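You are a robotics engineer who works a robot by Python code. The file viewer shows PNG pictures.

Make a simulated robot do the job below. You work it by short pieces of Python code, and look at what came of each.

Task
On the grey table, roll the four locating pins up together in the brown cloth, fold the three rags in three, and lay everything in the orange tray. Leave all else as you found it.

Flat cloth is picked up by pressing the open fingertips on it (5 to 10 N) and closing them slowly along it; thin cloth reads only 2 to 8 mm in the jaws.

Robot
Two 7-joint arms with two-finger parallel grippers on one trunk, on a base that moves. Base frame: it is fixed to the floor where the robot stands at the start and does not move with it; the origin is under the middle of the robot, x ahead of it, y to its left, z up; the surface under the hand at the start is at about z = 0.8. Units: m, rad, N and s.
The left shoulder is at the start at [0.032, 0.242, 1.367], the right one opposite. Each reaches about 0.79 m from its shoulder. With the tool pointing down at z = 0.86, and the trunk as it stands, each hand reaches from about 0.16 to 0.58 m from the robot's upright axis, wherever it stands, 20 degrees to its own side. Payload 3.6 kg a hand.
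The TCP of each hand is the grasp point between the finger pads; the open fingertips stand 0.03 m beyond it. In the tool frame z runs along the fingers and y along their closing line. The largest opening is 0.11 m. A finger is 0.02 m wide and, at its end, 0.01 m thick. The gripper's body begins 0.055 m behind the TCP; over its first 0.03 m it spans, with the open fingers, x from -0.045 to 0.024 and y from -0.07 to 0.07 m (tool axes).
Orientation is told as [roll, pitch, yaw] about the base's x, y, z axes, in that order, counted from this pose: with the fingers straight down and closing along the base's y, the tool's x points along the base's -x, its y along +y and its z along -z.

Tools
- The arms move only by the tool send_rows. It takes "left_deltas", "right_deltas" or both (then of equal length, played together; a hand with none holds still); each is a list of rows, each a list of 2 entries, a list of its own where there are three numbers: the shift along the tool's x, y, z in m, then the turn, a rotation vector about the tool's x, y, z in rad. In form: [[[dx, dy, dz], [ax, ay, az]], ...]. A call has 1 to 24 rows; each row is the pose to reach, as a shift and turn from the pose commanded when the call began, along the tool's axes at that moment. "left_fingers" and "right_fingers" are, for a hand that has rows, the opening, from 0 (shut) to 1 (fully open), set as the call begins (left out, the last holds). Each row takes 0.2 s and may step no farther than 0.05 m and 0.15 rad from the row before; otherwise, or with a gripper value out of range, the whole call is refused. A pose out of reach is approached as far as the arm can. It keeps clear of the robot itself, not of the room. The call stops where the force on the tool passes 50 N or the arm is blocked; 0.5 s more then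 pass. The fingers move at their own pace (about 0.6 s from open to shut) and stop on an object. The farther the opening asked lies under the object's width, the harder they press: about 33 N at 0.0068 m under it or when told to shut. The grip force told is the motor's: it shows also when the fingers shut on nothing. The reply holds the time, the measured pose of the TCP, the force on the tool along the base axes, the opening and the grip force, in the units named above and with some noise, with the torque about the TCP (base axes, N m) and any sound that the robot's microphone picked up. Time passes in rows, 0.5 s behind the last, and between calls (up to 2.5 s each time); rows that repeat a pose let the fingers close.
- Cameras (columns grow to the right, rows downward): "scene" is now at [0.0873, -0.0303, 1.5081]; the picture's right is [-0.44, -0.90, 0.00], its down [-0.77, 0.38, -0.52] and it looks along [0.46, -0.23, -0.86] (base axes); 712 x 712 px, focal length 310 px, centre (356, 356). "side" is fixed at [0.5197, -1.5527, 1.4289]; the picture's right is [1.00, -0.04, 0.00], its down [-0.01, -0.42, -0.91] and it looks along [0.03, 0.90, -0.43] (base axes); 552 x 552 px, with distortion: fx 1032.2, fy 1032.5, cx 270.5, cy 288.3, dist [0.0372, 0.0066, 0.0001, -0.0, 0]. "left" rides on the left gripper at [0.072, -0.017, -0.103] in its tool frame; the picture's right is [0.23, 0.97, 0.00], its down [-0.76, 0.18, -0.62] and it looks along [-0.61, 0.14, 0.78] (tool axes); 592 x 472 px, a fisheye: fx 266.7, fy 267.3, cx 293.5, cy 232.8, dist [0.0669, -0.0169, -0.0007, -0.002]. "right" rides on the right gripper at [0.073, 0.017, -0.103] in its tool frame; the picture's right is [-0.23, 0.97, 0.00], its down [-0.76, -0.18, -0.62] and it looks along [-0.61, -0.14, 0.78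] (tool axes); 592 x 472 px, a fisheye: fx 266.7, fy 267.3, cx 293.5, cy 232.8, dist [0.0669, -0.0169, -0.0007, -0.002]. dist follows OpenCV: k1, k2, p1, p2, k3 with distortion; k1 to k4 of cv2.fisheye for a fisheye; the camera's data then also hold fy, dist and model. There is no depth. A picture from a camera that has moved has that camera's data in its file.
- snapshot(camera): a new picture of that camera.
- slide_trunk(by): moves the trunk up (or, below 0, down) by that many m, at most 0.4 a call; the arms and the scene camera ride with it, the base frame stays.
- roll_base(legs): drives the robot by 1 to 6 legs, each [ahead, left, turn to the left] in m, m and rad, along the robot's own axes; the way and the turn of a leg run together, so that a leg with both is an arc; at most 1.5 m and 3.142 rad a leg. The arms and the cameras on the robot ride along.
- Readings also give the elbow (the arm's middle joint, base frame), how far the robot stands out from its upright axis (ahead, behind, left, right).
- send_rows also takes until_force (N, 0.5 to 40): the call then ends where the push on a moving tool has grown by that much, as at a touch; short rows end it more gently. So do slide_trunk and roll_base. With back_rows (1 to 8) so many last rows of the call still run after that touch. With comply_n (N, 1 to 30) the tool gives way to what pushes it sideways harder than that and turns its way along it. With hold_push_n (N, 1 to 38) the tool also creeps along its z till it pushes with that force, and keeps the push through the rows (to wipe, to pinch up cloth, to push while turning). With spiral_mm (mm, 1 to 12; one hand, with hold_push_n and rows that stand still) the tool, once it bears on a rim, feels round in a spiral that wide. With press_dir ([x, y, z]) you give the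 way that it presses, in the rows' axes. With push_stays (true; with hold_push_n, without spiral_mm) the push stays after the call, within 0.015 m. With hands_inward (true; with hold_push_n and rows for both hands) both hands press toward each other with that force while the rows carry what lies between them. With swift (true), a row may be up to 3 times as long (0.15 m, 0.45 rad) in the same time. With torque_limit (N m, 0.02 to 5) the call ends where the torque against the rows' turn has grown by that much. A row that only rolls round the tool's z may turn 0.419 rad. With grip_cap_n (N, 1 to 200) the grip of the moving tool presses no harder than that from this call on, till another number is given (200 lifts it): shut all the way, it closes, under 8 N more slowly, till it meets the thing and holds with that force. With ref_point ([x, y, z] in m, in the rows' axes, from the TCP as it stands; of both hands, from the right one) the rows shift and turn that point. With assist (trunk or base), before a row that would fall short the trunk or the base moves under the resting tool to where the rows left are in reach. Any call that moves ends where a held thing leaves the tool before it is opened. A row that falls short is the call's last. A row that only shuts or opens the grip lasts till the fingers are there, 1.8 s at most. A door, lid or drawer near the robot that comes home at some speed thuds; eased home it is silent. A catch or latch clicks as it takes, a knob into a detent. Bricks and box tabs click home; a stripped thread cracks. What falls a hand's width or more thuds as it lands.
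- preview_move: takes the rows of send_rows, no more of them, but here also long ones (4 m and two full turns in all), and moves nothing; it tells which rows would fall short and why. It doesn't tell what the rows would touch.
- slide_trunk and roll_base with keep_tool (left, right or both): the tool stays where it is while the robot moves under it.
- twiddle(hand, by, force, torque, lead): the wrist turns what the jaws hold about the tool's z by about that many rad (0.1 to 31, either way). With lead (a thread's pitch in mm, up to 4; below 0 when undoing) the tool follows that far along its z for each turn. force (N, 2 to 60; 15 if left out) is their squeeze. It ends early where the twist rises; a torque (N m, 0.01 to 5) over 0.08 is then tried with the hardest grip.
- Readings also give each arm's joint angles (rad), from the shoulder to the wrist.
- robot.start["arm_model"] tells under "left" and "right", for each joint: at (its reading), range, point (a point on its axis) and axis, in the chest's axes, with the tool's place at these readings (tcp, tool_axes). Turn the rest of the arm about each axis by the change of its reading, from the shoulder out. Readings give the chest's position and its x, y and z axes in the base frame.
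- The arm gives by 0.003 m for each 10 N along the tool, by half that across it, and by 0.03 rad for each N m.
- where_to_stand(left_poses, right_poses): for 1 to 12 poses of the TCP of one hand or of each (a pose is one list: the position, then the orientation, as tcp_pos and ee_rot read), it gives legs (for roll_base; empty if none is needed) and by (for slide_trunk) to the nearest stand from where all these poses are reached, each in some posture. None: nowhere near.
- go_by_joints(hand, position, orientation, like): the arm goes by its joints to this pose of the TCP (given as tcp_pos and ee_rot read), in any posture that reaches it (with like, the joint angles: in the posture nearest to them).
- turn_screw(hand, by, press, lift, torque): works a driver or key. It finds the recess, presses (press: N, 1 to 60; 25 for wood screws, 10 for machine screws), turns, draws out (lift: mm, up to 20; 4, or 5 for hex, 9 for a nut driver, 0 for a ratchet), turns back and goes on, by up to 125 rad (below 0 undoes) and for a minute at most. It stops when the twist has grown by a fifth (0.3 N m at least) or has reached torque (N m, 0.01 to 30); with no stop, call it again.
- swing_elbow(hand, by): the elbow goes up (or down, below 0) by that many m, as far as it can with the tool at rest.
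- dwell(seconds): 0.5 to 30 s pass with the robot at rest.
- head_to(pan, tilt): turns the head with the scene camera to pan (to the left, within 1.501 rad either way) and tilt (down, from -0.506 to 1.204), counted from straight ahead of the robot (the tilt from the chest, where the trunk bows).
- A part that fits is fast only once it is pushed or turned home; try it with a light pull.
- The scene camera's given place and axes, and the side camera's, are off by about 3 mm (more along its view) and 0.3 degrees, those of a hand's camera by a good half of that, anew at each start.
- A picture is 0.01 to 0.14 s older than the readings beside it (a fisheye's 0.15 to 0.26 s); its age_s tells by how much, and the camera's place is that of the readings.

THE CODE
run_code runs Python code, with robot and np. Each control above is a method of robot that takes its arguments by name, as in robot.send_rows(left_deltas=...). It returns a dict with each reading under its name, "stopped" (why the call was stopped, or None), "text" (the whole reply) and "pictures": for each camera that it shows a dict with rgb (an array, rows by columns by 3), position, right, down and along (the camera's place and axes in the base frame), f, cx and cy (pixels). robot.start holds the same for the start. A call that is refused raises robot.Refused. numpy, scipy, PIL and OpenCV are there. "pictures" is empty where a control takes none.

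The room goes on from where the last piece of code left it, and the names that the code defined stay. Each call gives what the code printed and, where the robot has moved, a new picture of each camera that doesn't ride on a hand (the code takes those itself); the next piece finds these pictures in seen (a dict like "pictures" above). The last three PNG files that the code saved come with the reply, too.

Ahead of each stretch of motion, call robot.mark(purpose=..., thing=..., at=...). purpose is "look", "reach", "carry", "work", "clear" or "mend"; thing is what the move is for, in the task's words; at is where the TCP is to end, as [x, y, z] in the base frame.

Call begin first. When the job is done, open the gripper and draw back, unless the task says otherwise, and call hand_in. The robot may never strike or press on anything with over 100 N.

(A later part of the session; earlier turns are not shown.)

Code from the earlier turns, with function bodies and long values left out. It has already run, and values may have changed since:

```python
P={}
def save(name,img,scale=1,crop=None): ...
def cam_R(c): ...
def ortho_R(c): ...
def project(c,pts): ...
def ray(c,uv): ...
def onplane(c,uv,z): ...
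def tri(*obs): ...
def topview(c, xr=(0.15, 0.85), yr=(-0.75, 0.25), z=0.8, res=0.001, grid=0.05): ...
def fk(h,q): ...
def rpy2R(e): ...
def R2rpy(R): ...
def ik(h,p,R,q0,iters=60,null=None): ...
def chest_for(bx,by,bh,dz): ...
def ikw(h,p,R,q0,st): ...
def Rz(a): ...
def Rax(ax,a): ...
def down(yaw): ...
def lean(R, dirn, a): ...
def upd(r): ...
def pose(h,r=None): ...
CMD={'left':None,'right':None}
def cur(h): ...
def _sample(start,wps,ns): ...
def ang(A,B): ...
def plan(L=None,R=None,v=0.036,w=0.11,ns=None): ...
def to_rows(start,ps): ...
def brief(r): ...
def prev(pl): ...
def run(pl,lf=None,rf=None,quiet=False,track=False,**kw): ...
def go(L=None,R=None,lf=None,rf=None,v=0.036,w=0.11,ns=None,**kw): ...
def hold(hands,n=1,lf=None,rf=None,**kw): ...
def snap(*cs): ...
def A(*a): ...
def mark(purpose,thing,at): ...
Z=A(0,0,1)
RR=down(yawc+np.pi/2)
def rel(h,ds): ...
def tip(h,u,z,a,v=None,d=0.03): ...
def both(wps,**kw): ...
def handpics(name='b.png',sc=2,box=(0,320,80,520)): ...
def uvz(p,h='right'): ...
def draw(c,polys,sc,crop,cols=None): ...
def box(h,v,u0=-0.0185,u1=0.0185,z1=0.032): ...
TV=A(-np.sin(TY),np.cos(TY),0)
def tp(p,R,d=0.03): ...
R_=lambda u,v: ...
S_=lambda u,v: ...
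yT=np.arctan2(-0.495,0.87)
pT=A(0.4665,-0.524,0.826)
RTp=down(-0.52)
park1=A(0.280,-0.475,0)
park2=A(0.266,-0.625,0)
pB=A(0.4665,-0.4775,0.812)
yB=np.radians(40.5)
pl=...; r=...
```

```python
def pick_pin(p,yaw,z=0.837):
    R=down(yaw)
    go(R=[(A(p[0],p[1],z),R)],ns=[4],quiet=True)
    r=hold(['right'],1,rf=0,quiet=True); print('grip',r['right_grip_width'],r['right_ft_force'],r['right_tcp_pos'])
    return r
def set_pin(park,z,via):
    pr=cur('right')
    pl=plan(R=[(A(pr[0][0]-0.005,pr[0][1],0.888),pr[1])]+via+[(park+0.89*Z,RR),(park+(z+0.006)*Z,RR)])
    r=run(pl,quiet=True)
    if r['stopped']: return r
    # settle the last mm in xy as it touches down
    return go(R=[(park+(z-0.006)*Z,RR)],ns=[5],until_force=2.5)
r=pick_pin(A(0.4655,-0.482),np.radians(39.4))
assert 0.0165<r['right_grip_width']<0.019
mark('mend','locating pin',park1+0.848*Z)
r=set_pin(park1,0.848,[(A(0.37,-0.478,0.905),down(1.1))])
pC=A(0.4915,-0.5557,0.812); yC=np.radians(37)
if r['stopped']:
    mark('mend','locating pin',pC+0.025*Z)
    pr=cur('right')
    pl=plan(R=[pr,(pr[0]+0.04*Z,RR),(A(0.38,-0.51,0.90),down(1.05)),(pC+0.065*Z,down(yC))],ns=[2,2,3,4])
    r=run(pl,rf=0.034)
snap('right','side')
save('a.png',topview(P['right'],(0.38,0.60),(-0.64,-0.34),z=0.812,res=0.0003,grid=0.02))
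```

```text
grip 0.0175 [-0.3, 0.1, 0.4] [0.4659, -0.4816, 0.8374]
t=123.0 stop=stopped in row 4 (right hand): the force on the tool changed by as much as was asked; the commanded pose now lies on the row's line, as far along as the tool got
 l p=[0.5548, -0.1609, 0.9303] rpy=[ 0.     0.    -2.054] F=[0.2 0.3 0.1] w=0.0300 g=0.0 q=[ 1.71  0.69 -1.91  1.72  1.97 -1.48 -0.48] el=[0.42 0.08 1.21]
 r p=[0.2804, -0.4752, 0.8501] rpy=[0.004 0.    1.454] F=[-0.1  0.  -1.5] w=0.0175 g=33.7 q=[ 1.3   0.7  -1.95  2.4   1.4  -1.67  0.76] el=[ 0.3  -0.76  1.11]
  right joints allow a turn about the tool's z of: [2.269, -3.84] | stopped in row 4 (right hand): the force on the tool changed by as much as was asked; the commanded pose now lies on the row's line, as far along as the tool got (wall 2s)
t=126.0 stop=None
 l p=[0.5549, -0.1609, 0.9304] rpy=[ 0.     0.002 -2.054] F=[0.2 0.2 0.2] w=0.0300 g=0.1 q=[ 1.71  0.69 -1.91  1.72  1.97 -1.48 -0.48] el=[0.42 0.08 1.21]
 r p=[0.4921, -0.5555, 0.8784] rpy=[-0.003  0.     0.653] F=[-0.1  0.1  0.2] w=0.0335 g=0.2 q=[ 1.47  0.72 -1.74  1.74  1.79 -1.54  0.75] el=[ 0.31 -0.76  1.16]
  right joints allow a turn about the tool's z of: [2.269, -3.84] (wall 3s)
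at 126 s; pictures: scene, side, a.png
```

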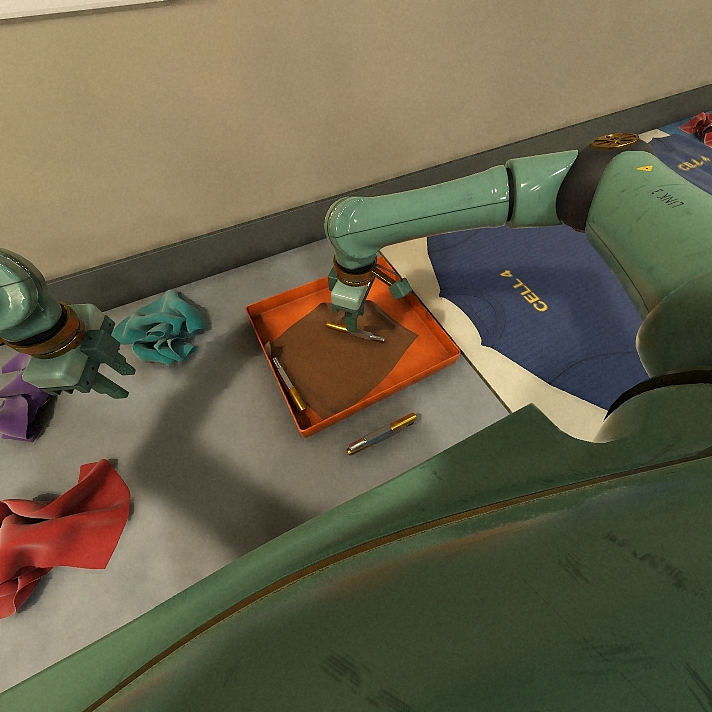

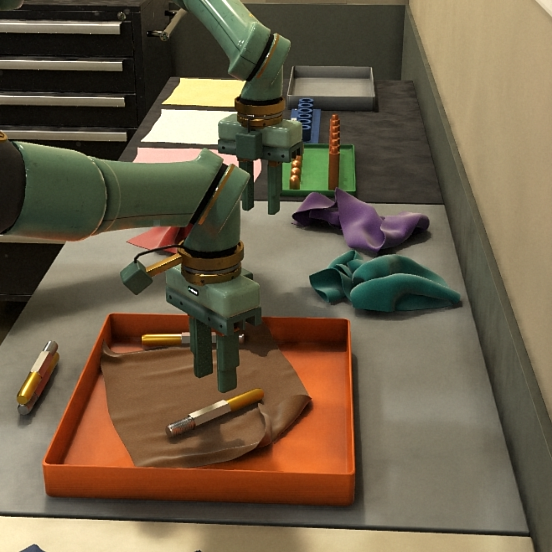

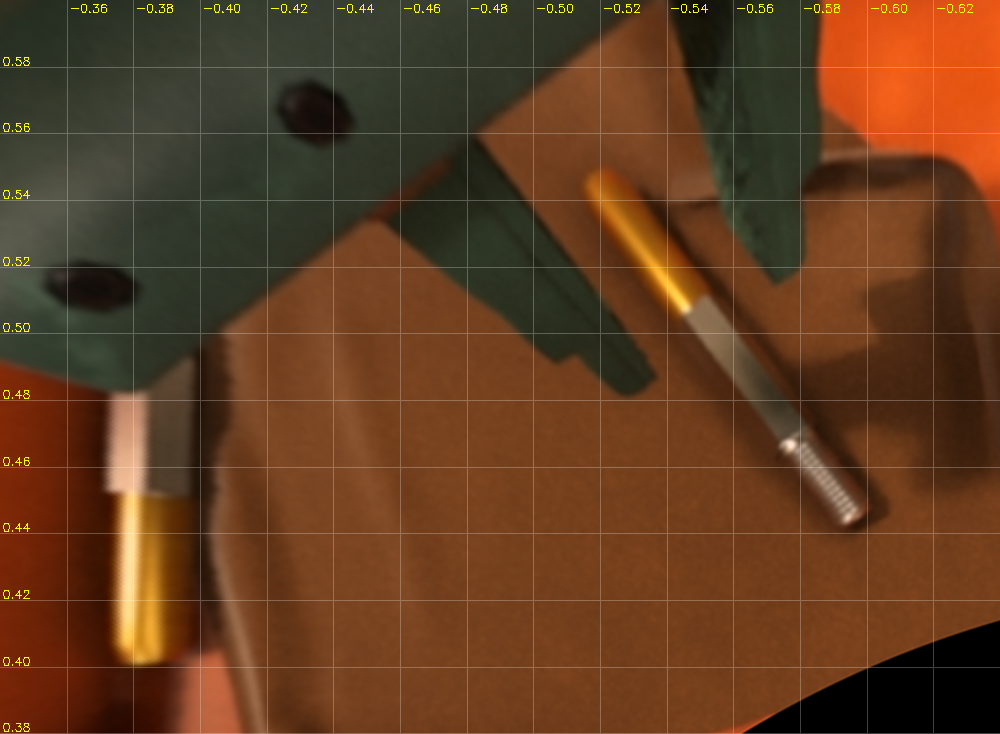

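```python
r=pick_pin(A(0.495,-0.5578),np.radians(36.9))
assert 0.0165<r['right_grip_width']<0.019
mark('mend','locating pin',park2+0.833*Z)
r=set_pin(park2,0.833,[(A(0.37,-0.595,0.905),down(1.1))])
if r['stopped']:
    pD=A(0.470,-0.388,0.812)
    mark('mend','locating pin',pD+0.037*Z)
    pr=cur('right'); RD=down(np.pi/2-0.06)
    pl=plan(R=[pr,(pr[0]+0.055*Z,RR),(A(0.38,-0.50,0.905),RR),(pD+0.07*Z,RD)],ns=[2,3,4,5]); prev(pl)
    r=run(pl,rf=0.026)
snap('right','side')
save('a.png',np.hstack([topview(P['right'],(0.38,0.58),(-0.46,-0.33),z=0.819,res=0.0003,grid=0.01),topview(P['right'],(0.38,0.58),(-0.46,-0.33),z=0.838,res=0.0003,grid=0.01)])); save('b.png',P['right'],2)
```

```text
grip 0.0175 [-0.2, -0.1, 0.8] [0.4946, -0.5573, 0.8364]
t=133.8 stop=stopped in row 5 (right hand): the force on the tool changed by as much as was asked; the commanded pose now lies on the row's line, as far along as the tool got
 l p=[0.5548, -0.161, 0.9303] rpy=[ 0.     0.002 -2.054] F=[0.2 0.3 0. ] w=0.0300 g=0.0 q=[ 1.71  0.69 -1.91  1.72  1.97 -1.48 -0.48] el=[0.42 0.08 1.21]
 r p=[0.2675, -0.6249, 0.8335] rpy=[-0.004  0.     1.45 ] F=[-0.1  0.2 -1.3] w=0.0175 g=33.1 q=[ 1.17  1.3  -1.87  2.39  1.23 -1.39  0.11] el=[ 0.14 -0.85  1.15]
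  right joints allow a turn about the tool's z of: [2.793, -3.142] | stopped in row 5 (right hand): the force on the tool changed by as much as was asked; the commanded pose now lies on the row's line, as far along as the tool got (wall 5s)
preview n=15: every row is in reach
t=137.3 stop=None
 l p=[0.555, -0.161, 0.9304] rpy=[ 0.     0.002 -2.054] F=[0.2 0.2 0.1] w=0.0300 g=0.0 q=[ 1.71  0.69 -1.91  1.72  1.97 -1.48 -0.48] el=[0.42 0.08 1.21]
 r p=[0.4704, -0.3876, 0.8818] rpy=[0.003 0.    1.506] F=[-0.3  0.3  0.3] w=0.0255 g=0.0 q=[ 1.41  0.31 -1.69  1.68  1.79 -1.68  0.3 ] el=[ 0.37 -0.65  1.13]
  right joints allow a turn about the tool's z of: [2.793, -3.316] (wall 3s)
at 137 s; pictures: scene, side, a.png, b.png
```

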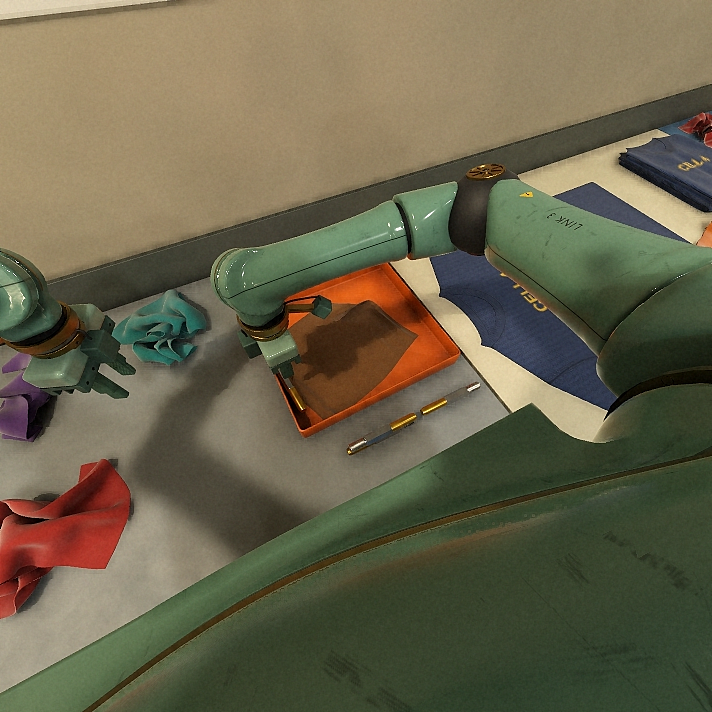

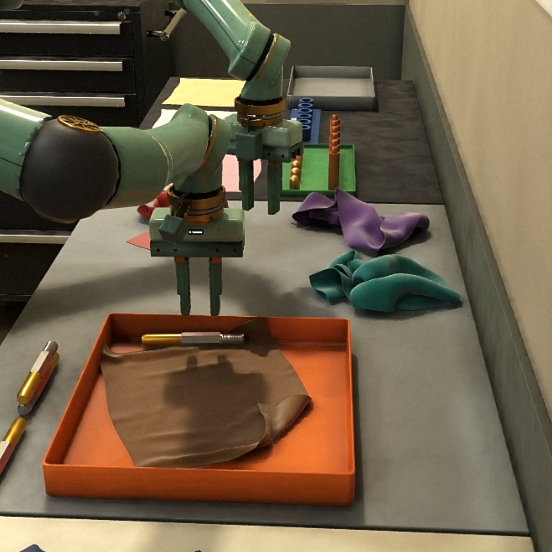

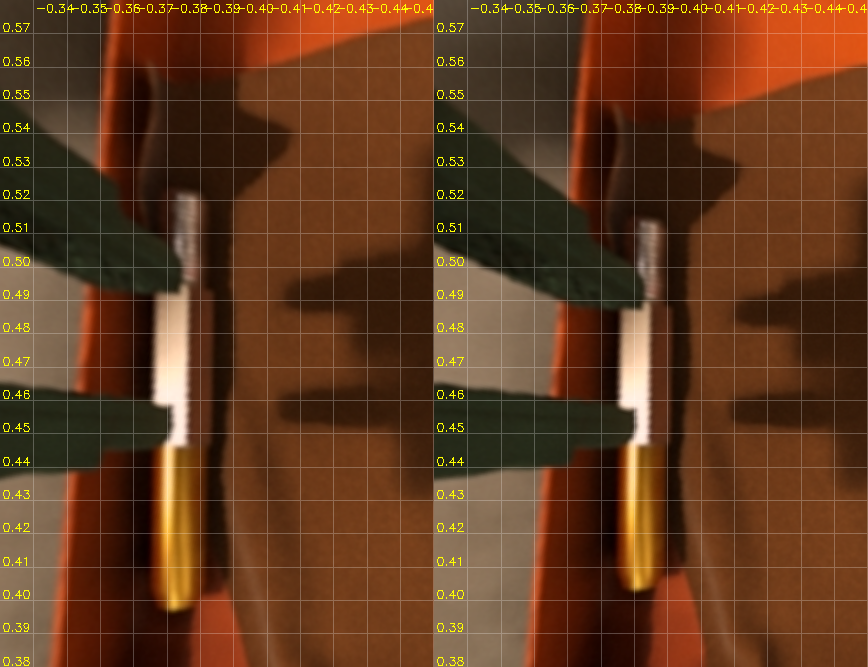

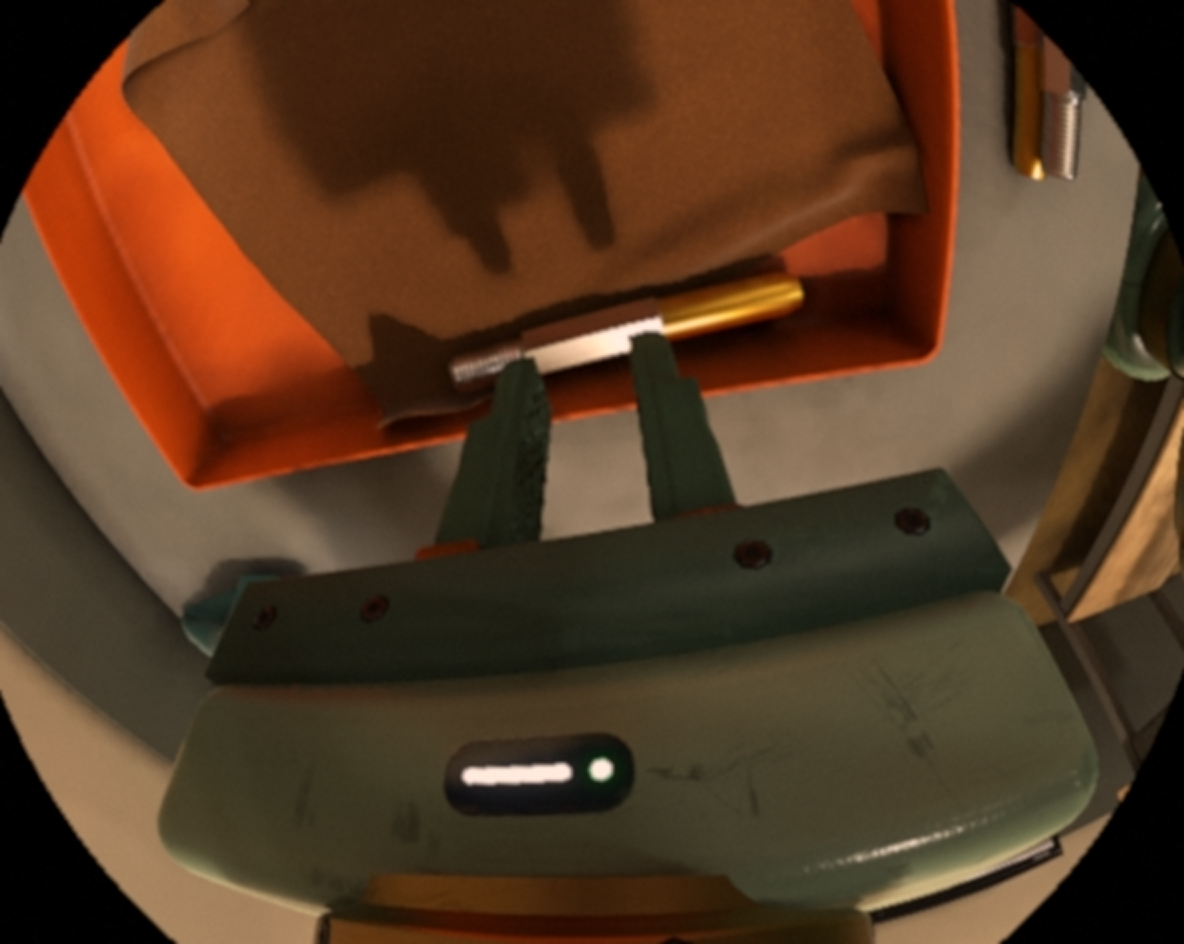

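```python
pD=A(0.468,-0.3835,0.812)
r=go(R=[(pD+0.042*Z,RD)],ns=[3],quiet=True)
r=hold(['right'],4,hold_push_n=4)
ds=[-TV*d for d in (0.004,0.01,0.016,0.022,0.027,0.03)]
r=run({'right':rel('right',ds)},hold_push_n=4)
snap('right','side'); save('b.png',P['right'],2)
save('a.png',topview(P['right'],(0.36,0.58),(-0.48,-0.33),z=0.819,res=0.0003,grid=0.01))
```

```text
t=139.2 stop=None
 l p=[0.555, -0.1609, 0.9302] rpy=[ 0.     0.    -2.054] F=[0.1 0.3 0. ] w=0.0300 g=0.1 q=[ 1.71  0.69 -1.91  1.72  1.97 -1.48 -0.48] el=[0.42 0.08 1.21]
 r p=[0.4687, -0.3835, 0.8485] rpy=[ 0.002 -0.001  1.506] F=[-0.3  0.2  1.3] w=0.0255 g=0.7 q=[ 1.34  0.29 -1.7   1.63  1.71 -1.63  0.26] el=[ 0.36 -0.64  1.11]
  right joints allow a turn about the tool's z of: [2.793, -3.316] (wall 1s)
t=140.8 stop=None
 l p=[0.5548, -0.1608, 0.9303] rpy=[ 0.     0.    -2.054] F=[0.2 0.2 0.2] w=0.0300 g=0.0 q=[ 1.71  0.69 -1.91  1.72  1.97 -1.48 -0.48] el=[0.42 0.08 1.21]
 r p=[0.4659, -0.4124, 0.8486] rpy=[ 0.003 -0.005  1.506] F=[0.4 1.4 3.8] w=0.0254 g=0.1 q=[ 1.34  0.38 -1.7   1.69  1.7  -1.62  0.23] el=[ 0.35 -0.67  1.11]
  right joints allow a turn about the tool's z of: [2.793, -3.142] (wall 13s)
at 141 s; pictures: scene, side, b.png, a.png
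```

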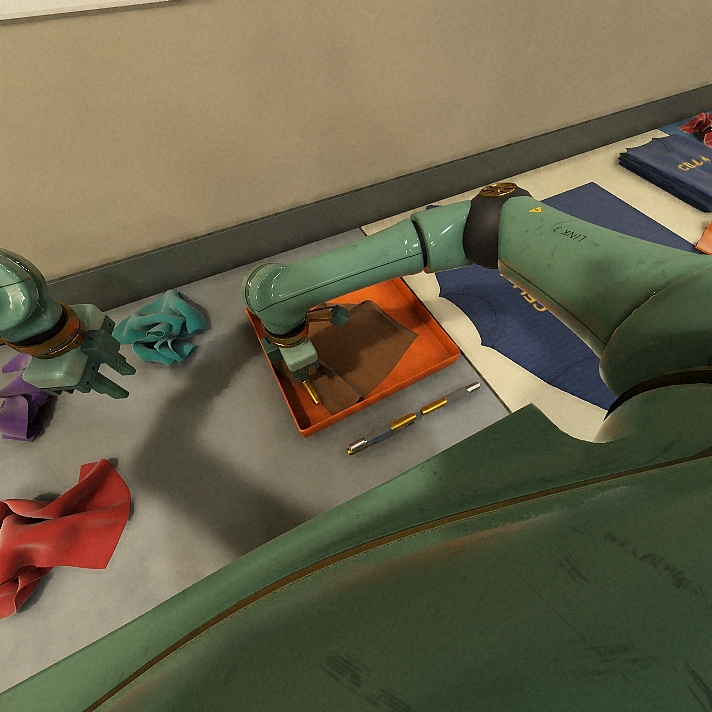

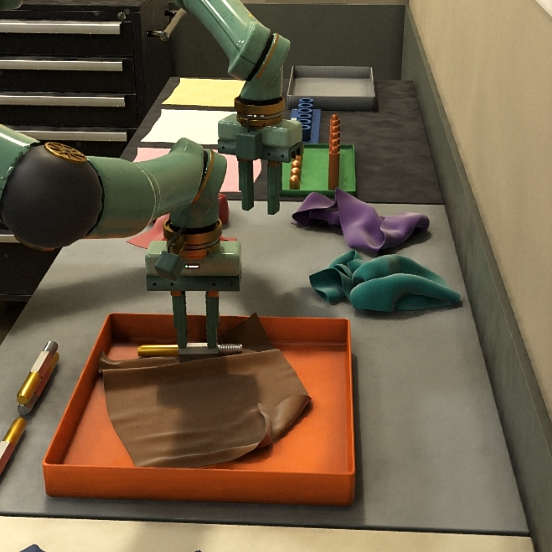

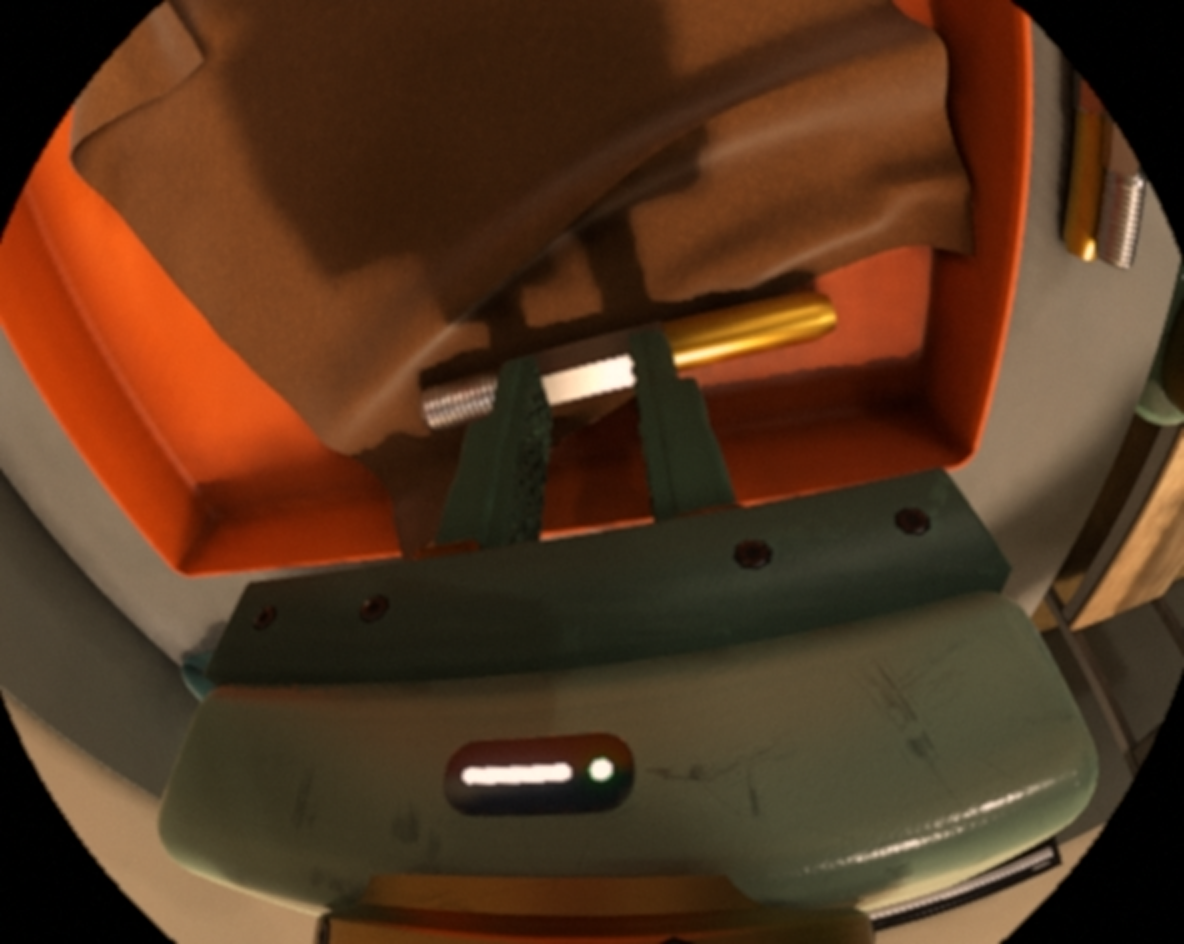

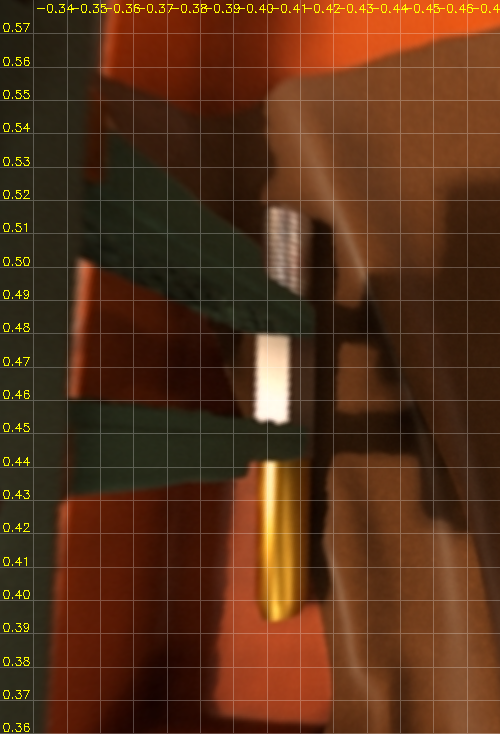

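```python
pr=cur('right'); pD=A(0.4575,-0.412,0.812); RD2=down(-0.025)
mark('mend','locating pin',pD+0.026*Z)
pl=plan(R=[(pr[0]+0.018*Z,RD),(pD+0.065*Z,down(0.7)),(pD+0.05*Z,RD2),(pD+0.026*Z,RD2)],w=0.125)
r=run(pl,rf=0.031,quiet=True)
r=hold(['right'],1,rf=0)
r=go(R=[(pD+0.076*Z,RD2)],ns=[3])
snap('right','side'); save('b.png',P['right'],2)
```

```text
t=145.2 stop=None
 l p=[0.555, -0.1609, 0.9302] rpy=[ 0.     0.    -2.054] F=[0.3 0.2 0.2] w=0.0300 g=0.0 q=[ 1.71  0.69 -1.91  1.72  1.97 -1.48 -0.48] el=[0.42 0.08 1.21]
 r p=[0.4574, -0.4131, 0.8362] rpy=[-0.008  0.    -0.023] F=[-0.1  0.1  0.2] w=0.0175 g=33.2 q=[ 1.4   0.36 -1.83  1.7   1.68 -1.51  1.78] el=[ 0.36 -0.67  1.12]
  right joints allow a turn about the tool's z of: [1.222, -4.712] (wall 4s)
t=146.3 stop=None
 l p=[0.5551, -0.1608, 0.9301] rpy=[ 0.     0.    -2.054] F=[0.1 0.4 0.2] w=0.0300 g=0.0 q=[ 1.71  0.69 -1.91  1.72  1.97 -1.48 -0.48] el=[0.42 0.08 1.21]
 r p=[0.4571, -0.4112, 0.8884] rpy=[ 0.004  0.002 -0.021] F=[-0.2  0.2 -1.6] w=0.0175 g=33.0 q=[ 1.51  0.39 -1.8   1.79  1.8  -1.57  1.83] el=[ 0.37 -0.68  1.16]
  right joints allow a turn about the tool's z of: [1.222, -4.887] (wall 5s)
at 146 s; pictures: scene, side, b.png
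```

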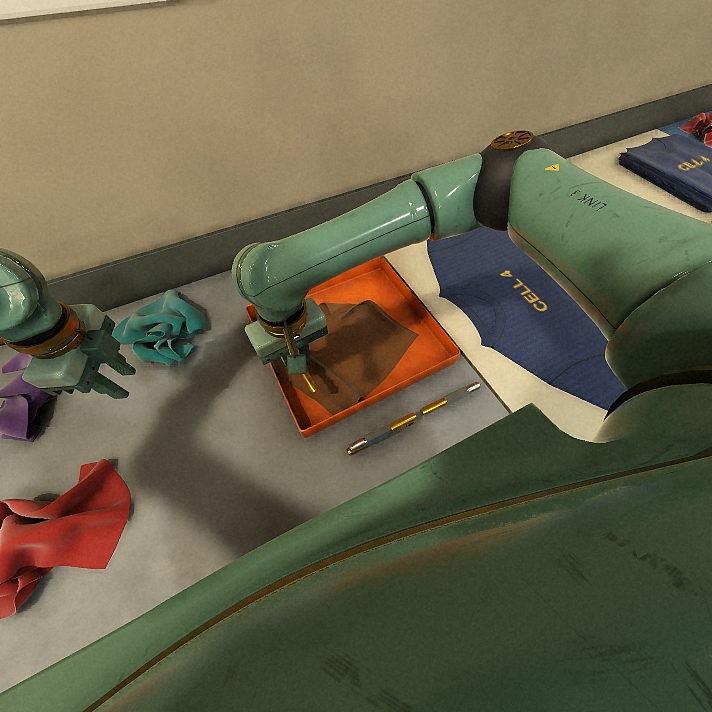

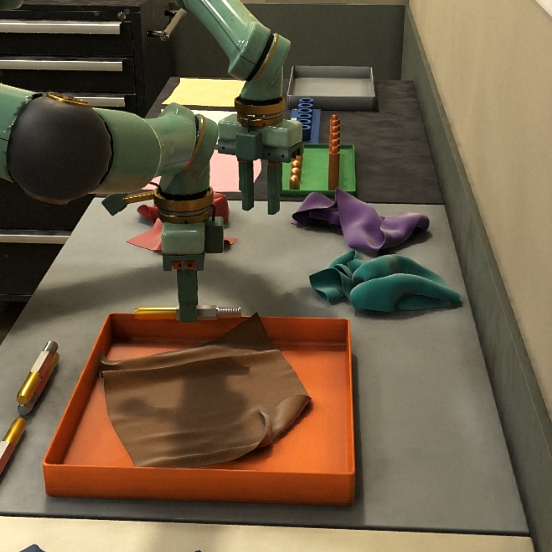

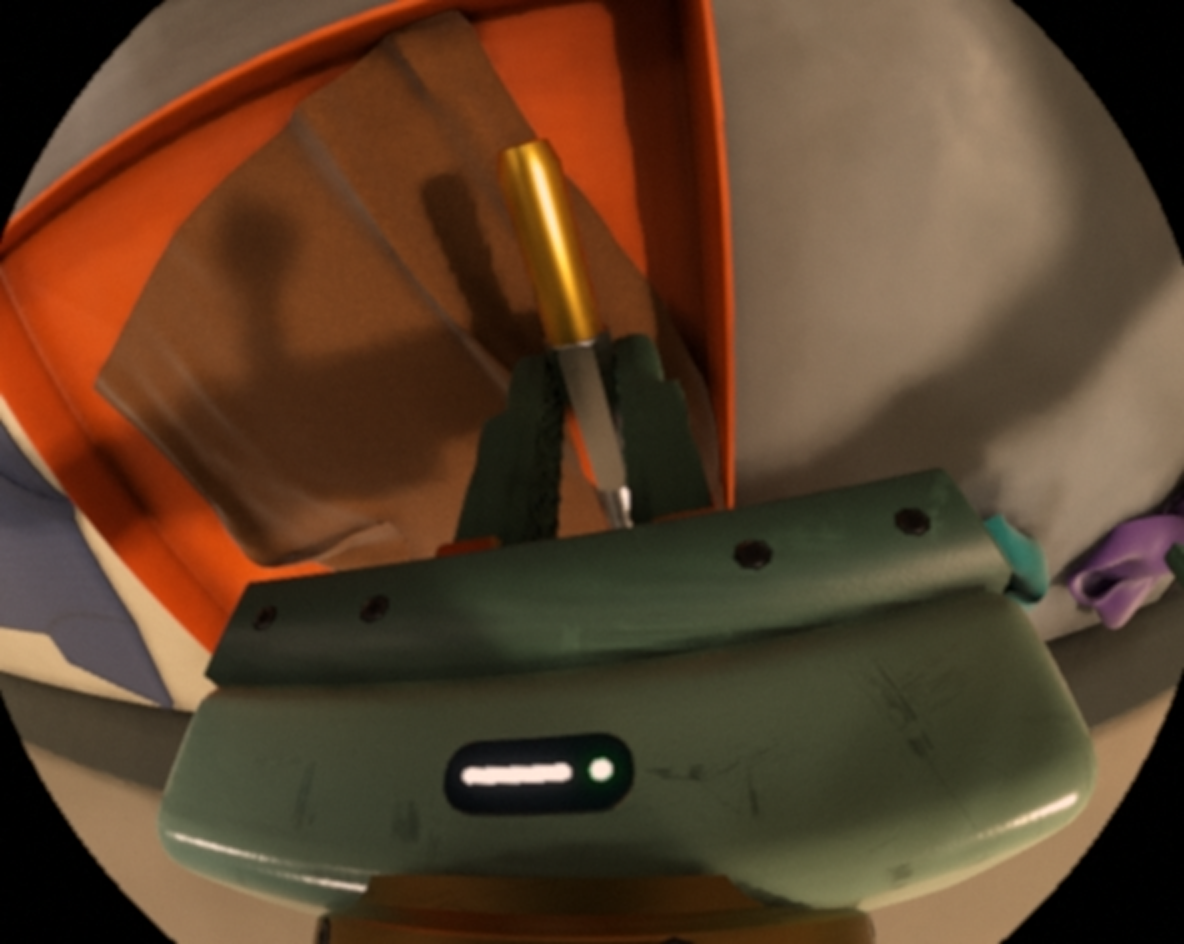

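```python
park2=A(0.2672,-0.625,0)
mark('mend','locating pin',park2+0.849*Z)
pl=plan(R=[(A(0.38,-0.52,0.91),down(0.7)),(park2+0.89*Z,RR),(park2+0.857*Z,RR)]); r=run(pl,quiet=True)
r=go(R=[(park2+0.844*Z,RR)],ns=[5],until_force=2.5)
print(r['right_tcp_pos'])
snap('scene','side','right')
save('a.png',topview(P['scene'],(0.30,0.68),(-0.74,-0.32),z=0.805,res=0.0004,grid=0.02))
save('b.png',topview(P['side'],(0.30,0.68),(-0.74,-0.32),z=0.805,res=0.0004,grid=0.02)); save('c.png',P['right'],2)
```

```text
t=152.3 stop=stopped in row 5 (right hand): the force on the tool changed by as much as was asked; the commanded pose now lies on the row's line, as far along as the tool got
 l p=[0.5548, -0.161, 0.9303] rpy=[ 0.     0.002 -2.054] F=[0.1 0.5 0.2] w=0.0300 g=0.1 q=[ 1.71  0.69 -1.91  1.72  1.97 -1.48 -0.48] el=[0.42 0.08 1.21]
 r p=[0.2689, -0.6241, 0.8488] rpy=[ 0.    -0.005  1.447] F=[-0.1  0.2 -1.5] w=0.0175 g=32.7 q=[ 1.24  1.31 -1.9   2.42  1.29 -1.41  0.11] el=[ 0.14 -0.85  1.16]
  right joints allow a turn about the tool's z of: [2.793, -3.142] | stopped in row 5 (right hand): the force on the tool changed by as much as was asked; the commanded pose now lies on the row's line, as far along as the tool got (wall 4s)
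[0.2689, -0.6241, 0.8488]
at 152 s; pictures: scene, side, a.png, b.png, c.png
```

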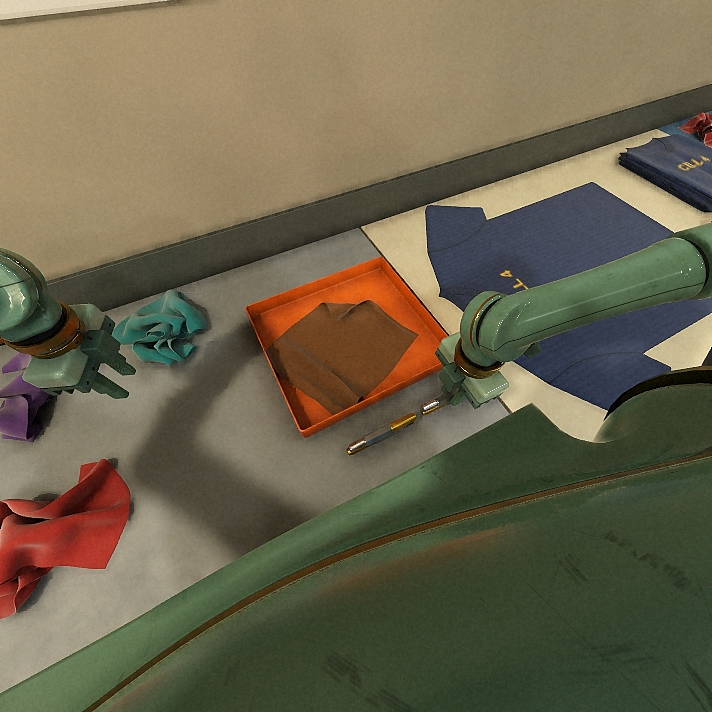

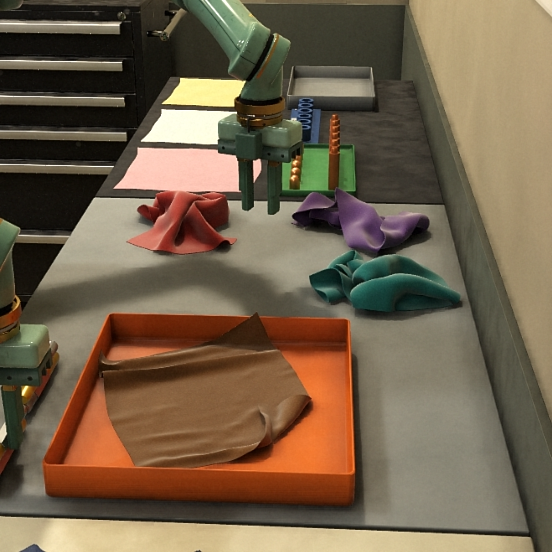

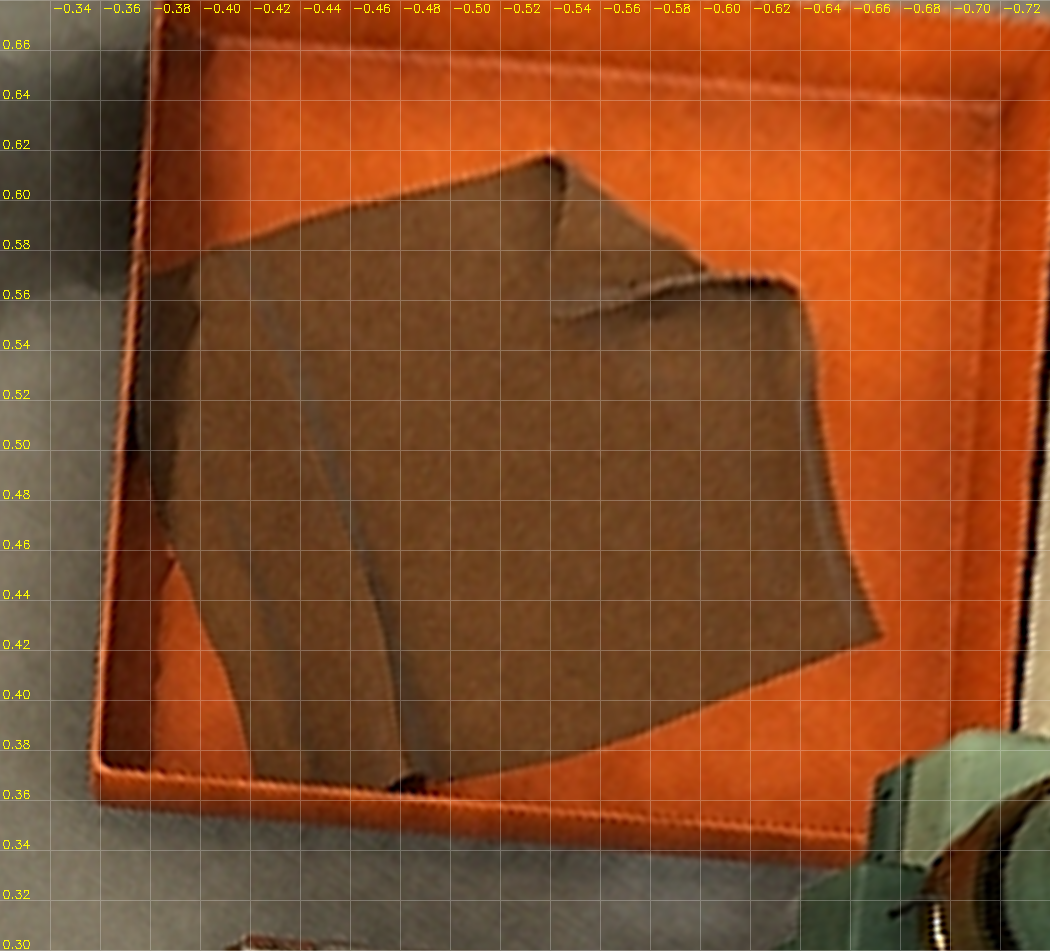

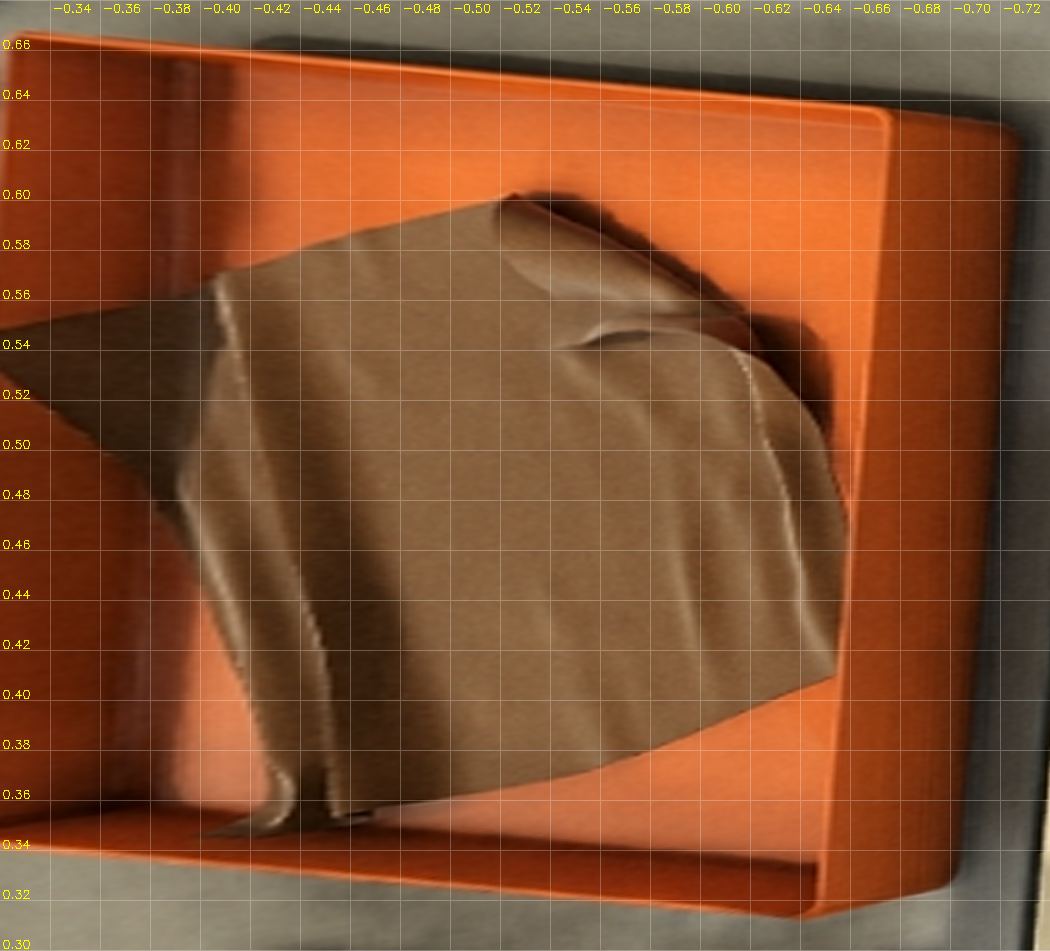

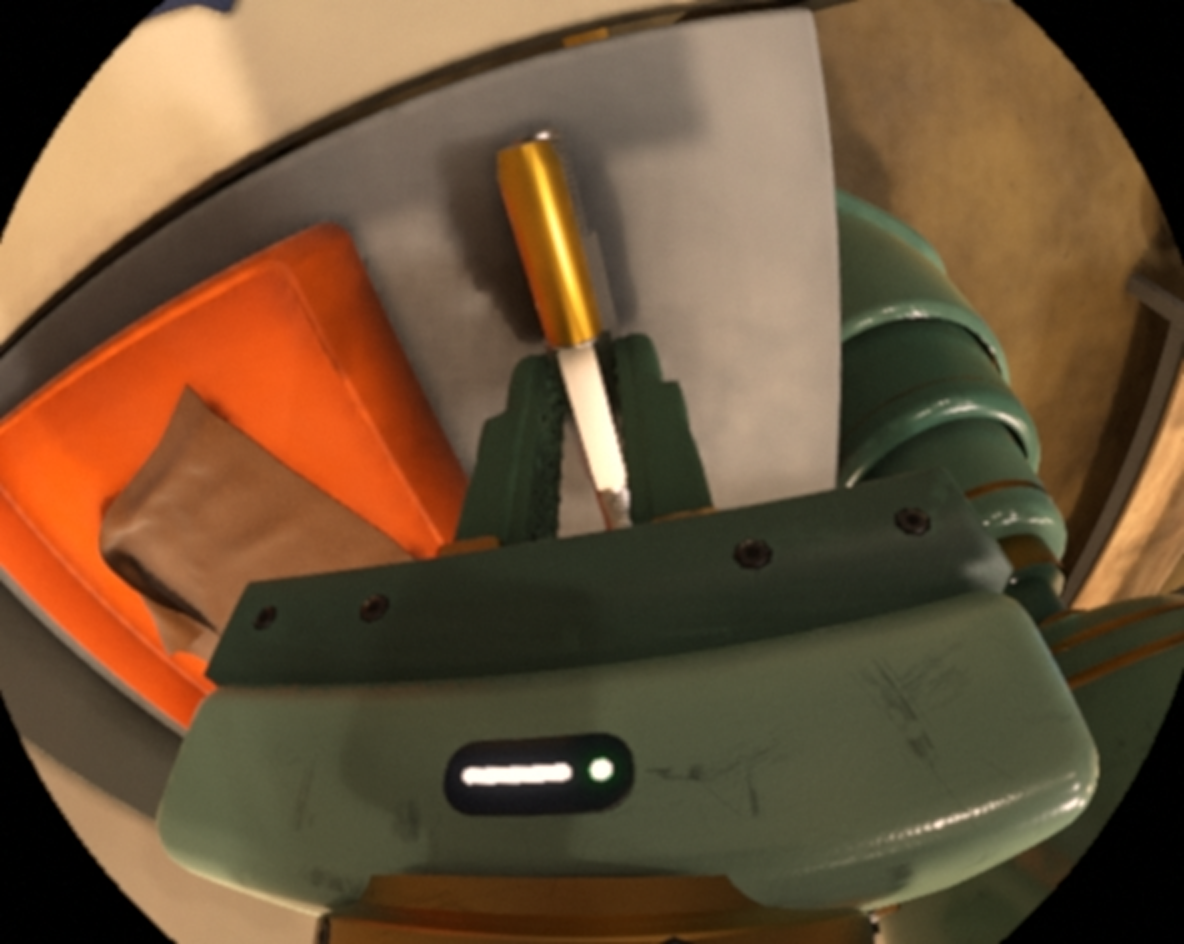

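```python
ye=np.radians(17)
gL=A(0.512,-0.409,0); gR=A(0.388,-0.440,0)
pr=cur('right'); pL=cur('left')
pl=plan(L=[pL,(A(0.555,-0.18,0.93),down(-2.15)),(A(0.54,-0.31,0.915),down(-2.6)),(gL+0.885*Z,down(ye-np.pi))],
        R=[pr,(pr[0]+0.05*Z,RR),(A(0.33,-0.53,0.91),down(0.8)),(gR+0.885*Z,down(ye))],ns=[2,3,4,4]); prev(pl)
pl2={h:pl[h]+[(pl[h][-1][0]-0.052*Z,pl[h][-1][1])] for h in pl}; prev(pl2)
```

```text
preview n=16: right hand would fall short: row 5, 6, 7 (row 5: joint 4 at its end (1 is at the shoulder); short by 0.012 m and 0.0 rad; another posture of the arm reaches the last pose; with assist the robot looks for a place from which the rows are in reach)
preview n=17: right hand would fall short: row 5, 6, 7 (row 5: joint 4 at its end (1 is at the shoulder); short by 0.012 m and 0.0 rad; another posture of the arm reaches the last pose; with assist the robot looks for a place from which the rows are in reach)
at 152 s; pictures: scene, side
```

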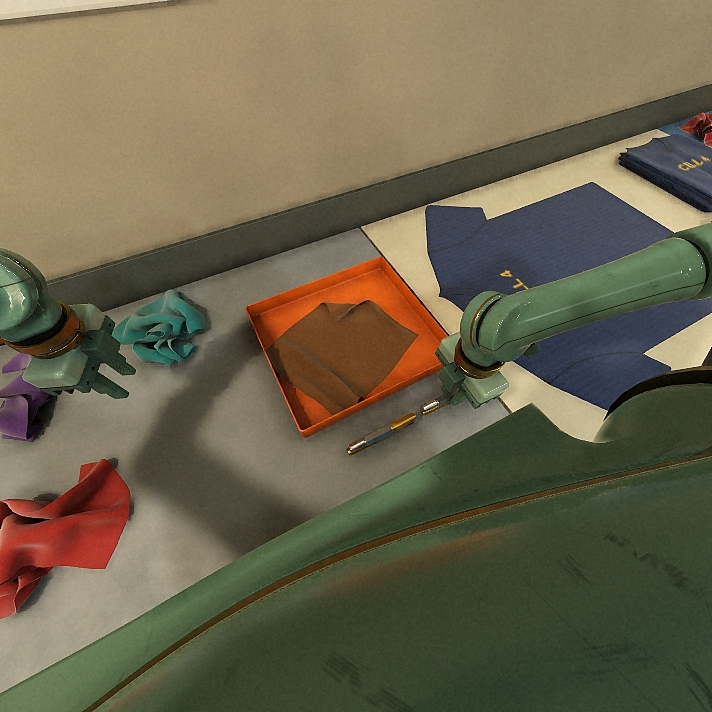

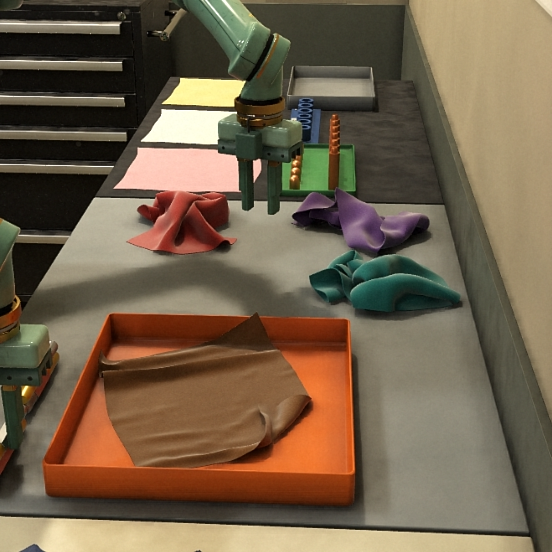

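```python
pl=plan(L=[pL,(A(0.555,-0.17,0.93),down(-2.1)),(A(0.54,-0.29,0.915),down(-2.55)),(gL+0.885*Z,down(ye-np.pi))],
        R=[pr,(pr[0]+0.024*Z,RR),(A(0.335,-0.57,0.895),down(1.0)),(gR+0.885*Z,down(ye))],ns=[2,2,4,5]); rr=prev(pl)
if 'every row' in rr['text']:
    mark('mend','brown cloth',gR+0.834*Z)
    r=run(pl,rf=0.0305)
    snap('left','right','side'); handpics(box=(0,330,40,560))
    save('a.png',np.hstack([topview(P['left'],(0.32,0.62),(-0.52,-0.34),z=0.805,res=0.0003,grid=0.02),topview(P['right'],(0.32,0.62),(-0.52,-0.34),z=0.805,res=0.0003,grid=0.02)]))
```

```text
preview n=16: every row is in reach
t=156.2 stop=None
 l p=[0.5121, -0.4091, 0.8851] rpy=[ 0.    -0.002 -2.841] F=[0.2 0.6 0.1] w=0.0300 g=0.0 q=[ 1.52 -0.02 -1.81  1.24  1.93 -1.54 -0.98] el=[ 0.44 -0.14  1.16]
 r p=[0.3879, -0.4394, 0.8849] rpy=[0.    0.    0.298] F=[-0.1  0.2  0.3] w=0.0305 g=0.1 q=[ 1.43  0.55 -1.78  2.09  1.7  -1.66  1.7 ] el=[ 0.34 -0.72  1.14]
  left joints allow a turn about the tool's z of: [2.094, -4.363] | right joints allow a turn about the tool's z of: [1.222, -4.712] (wall 4s)
at 156 s; pictures: scene, side, a.png
```

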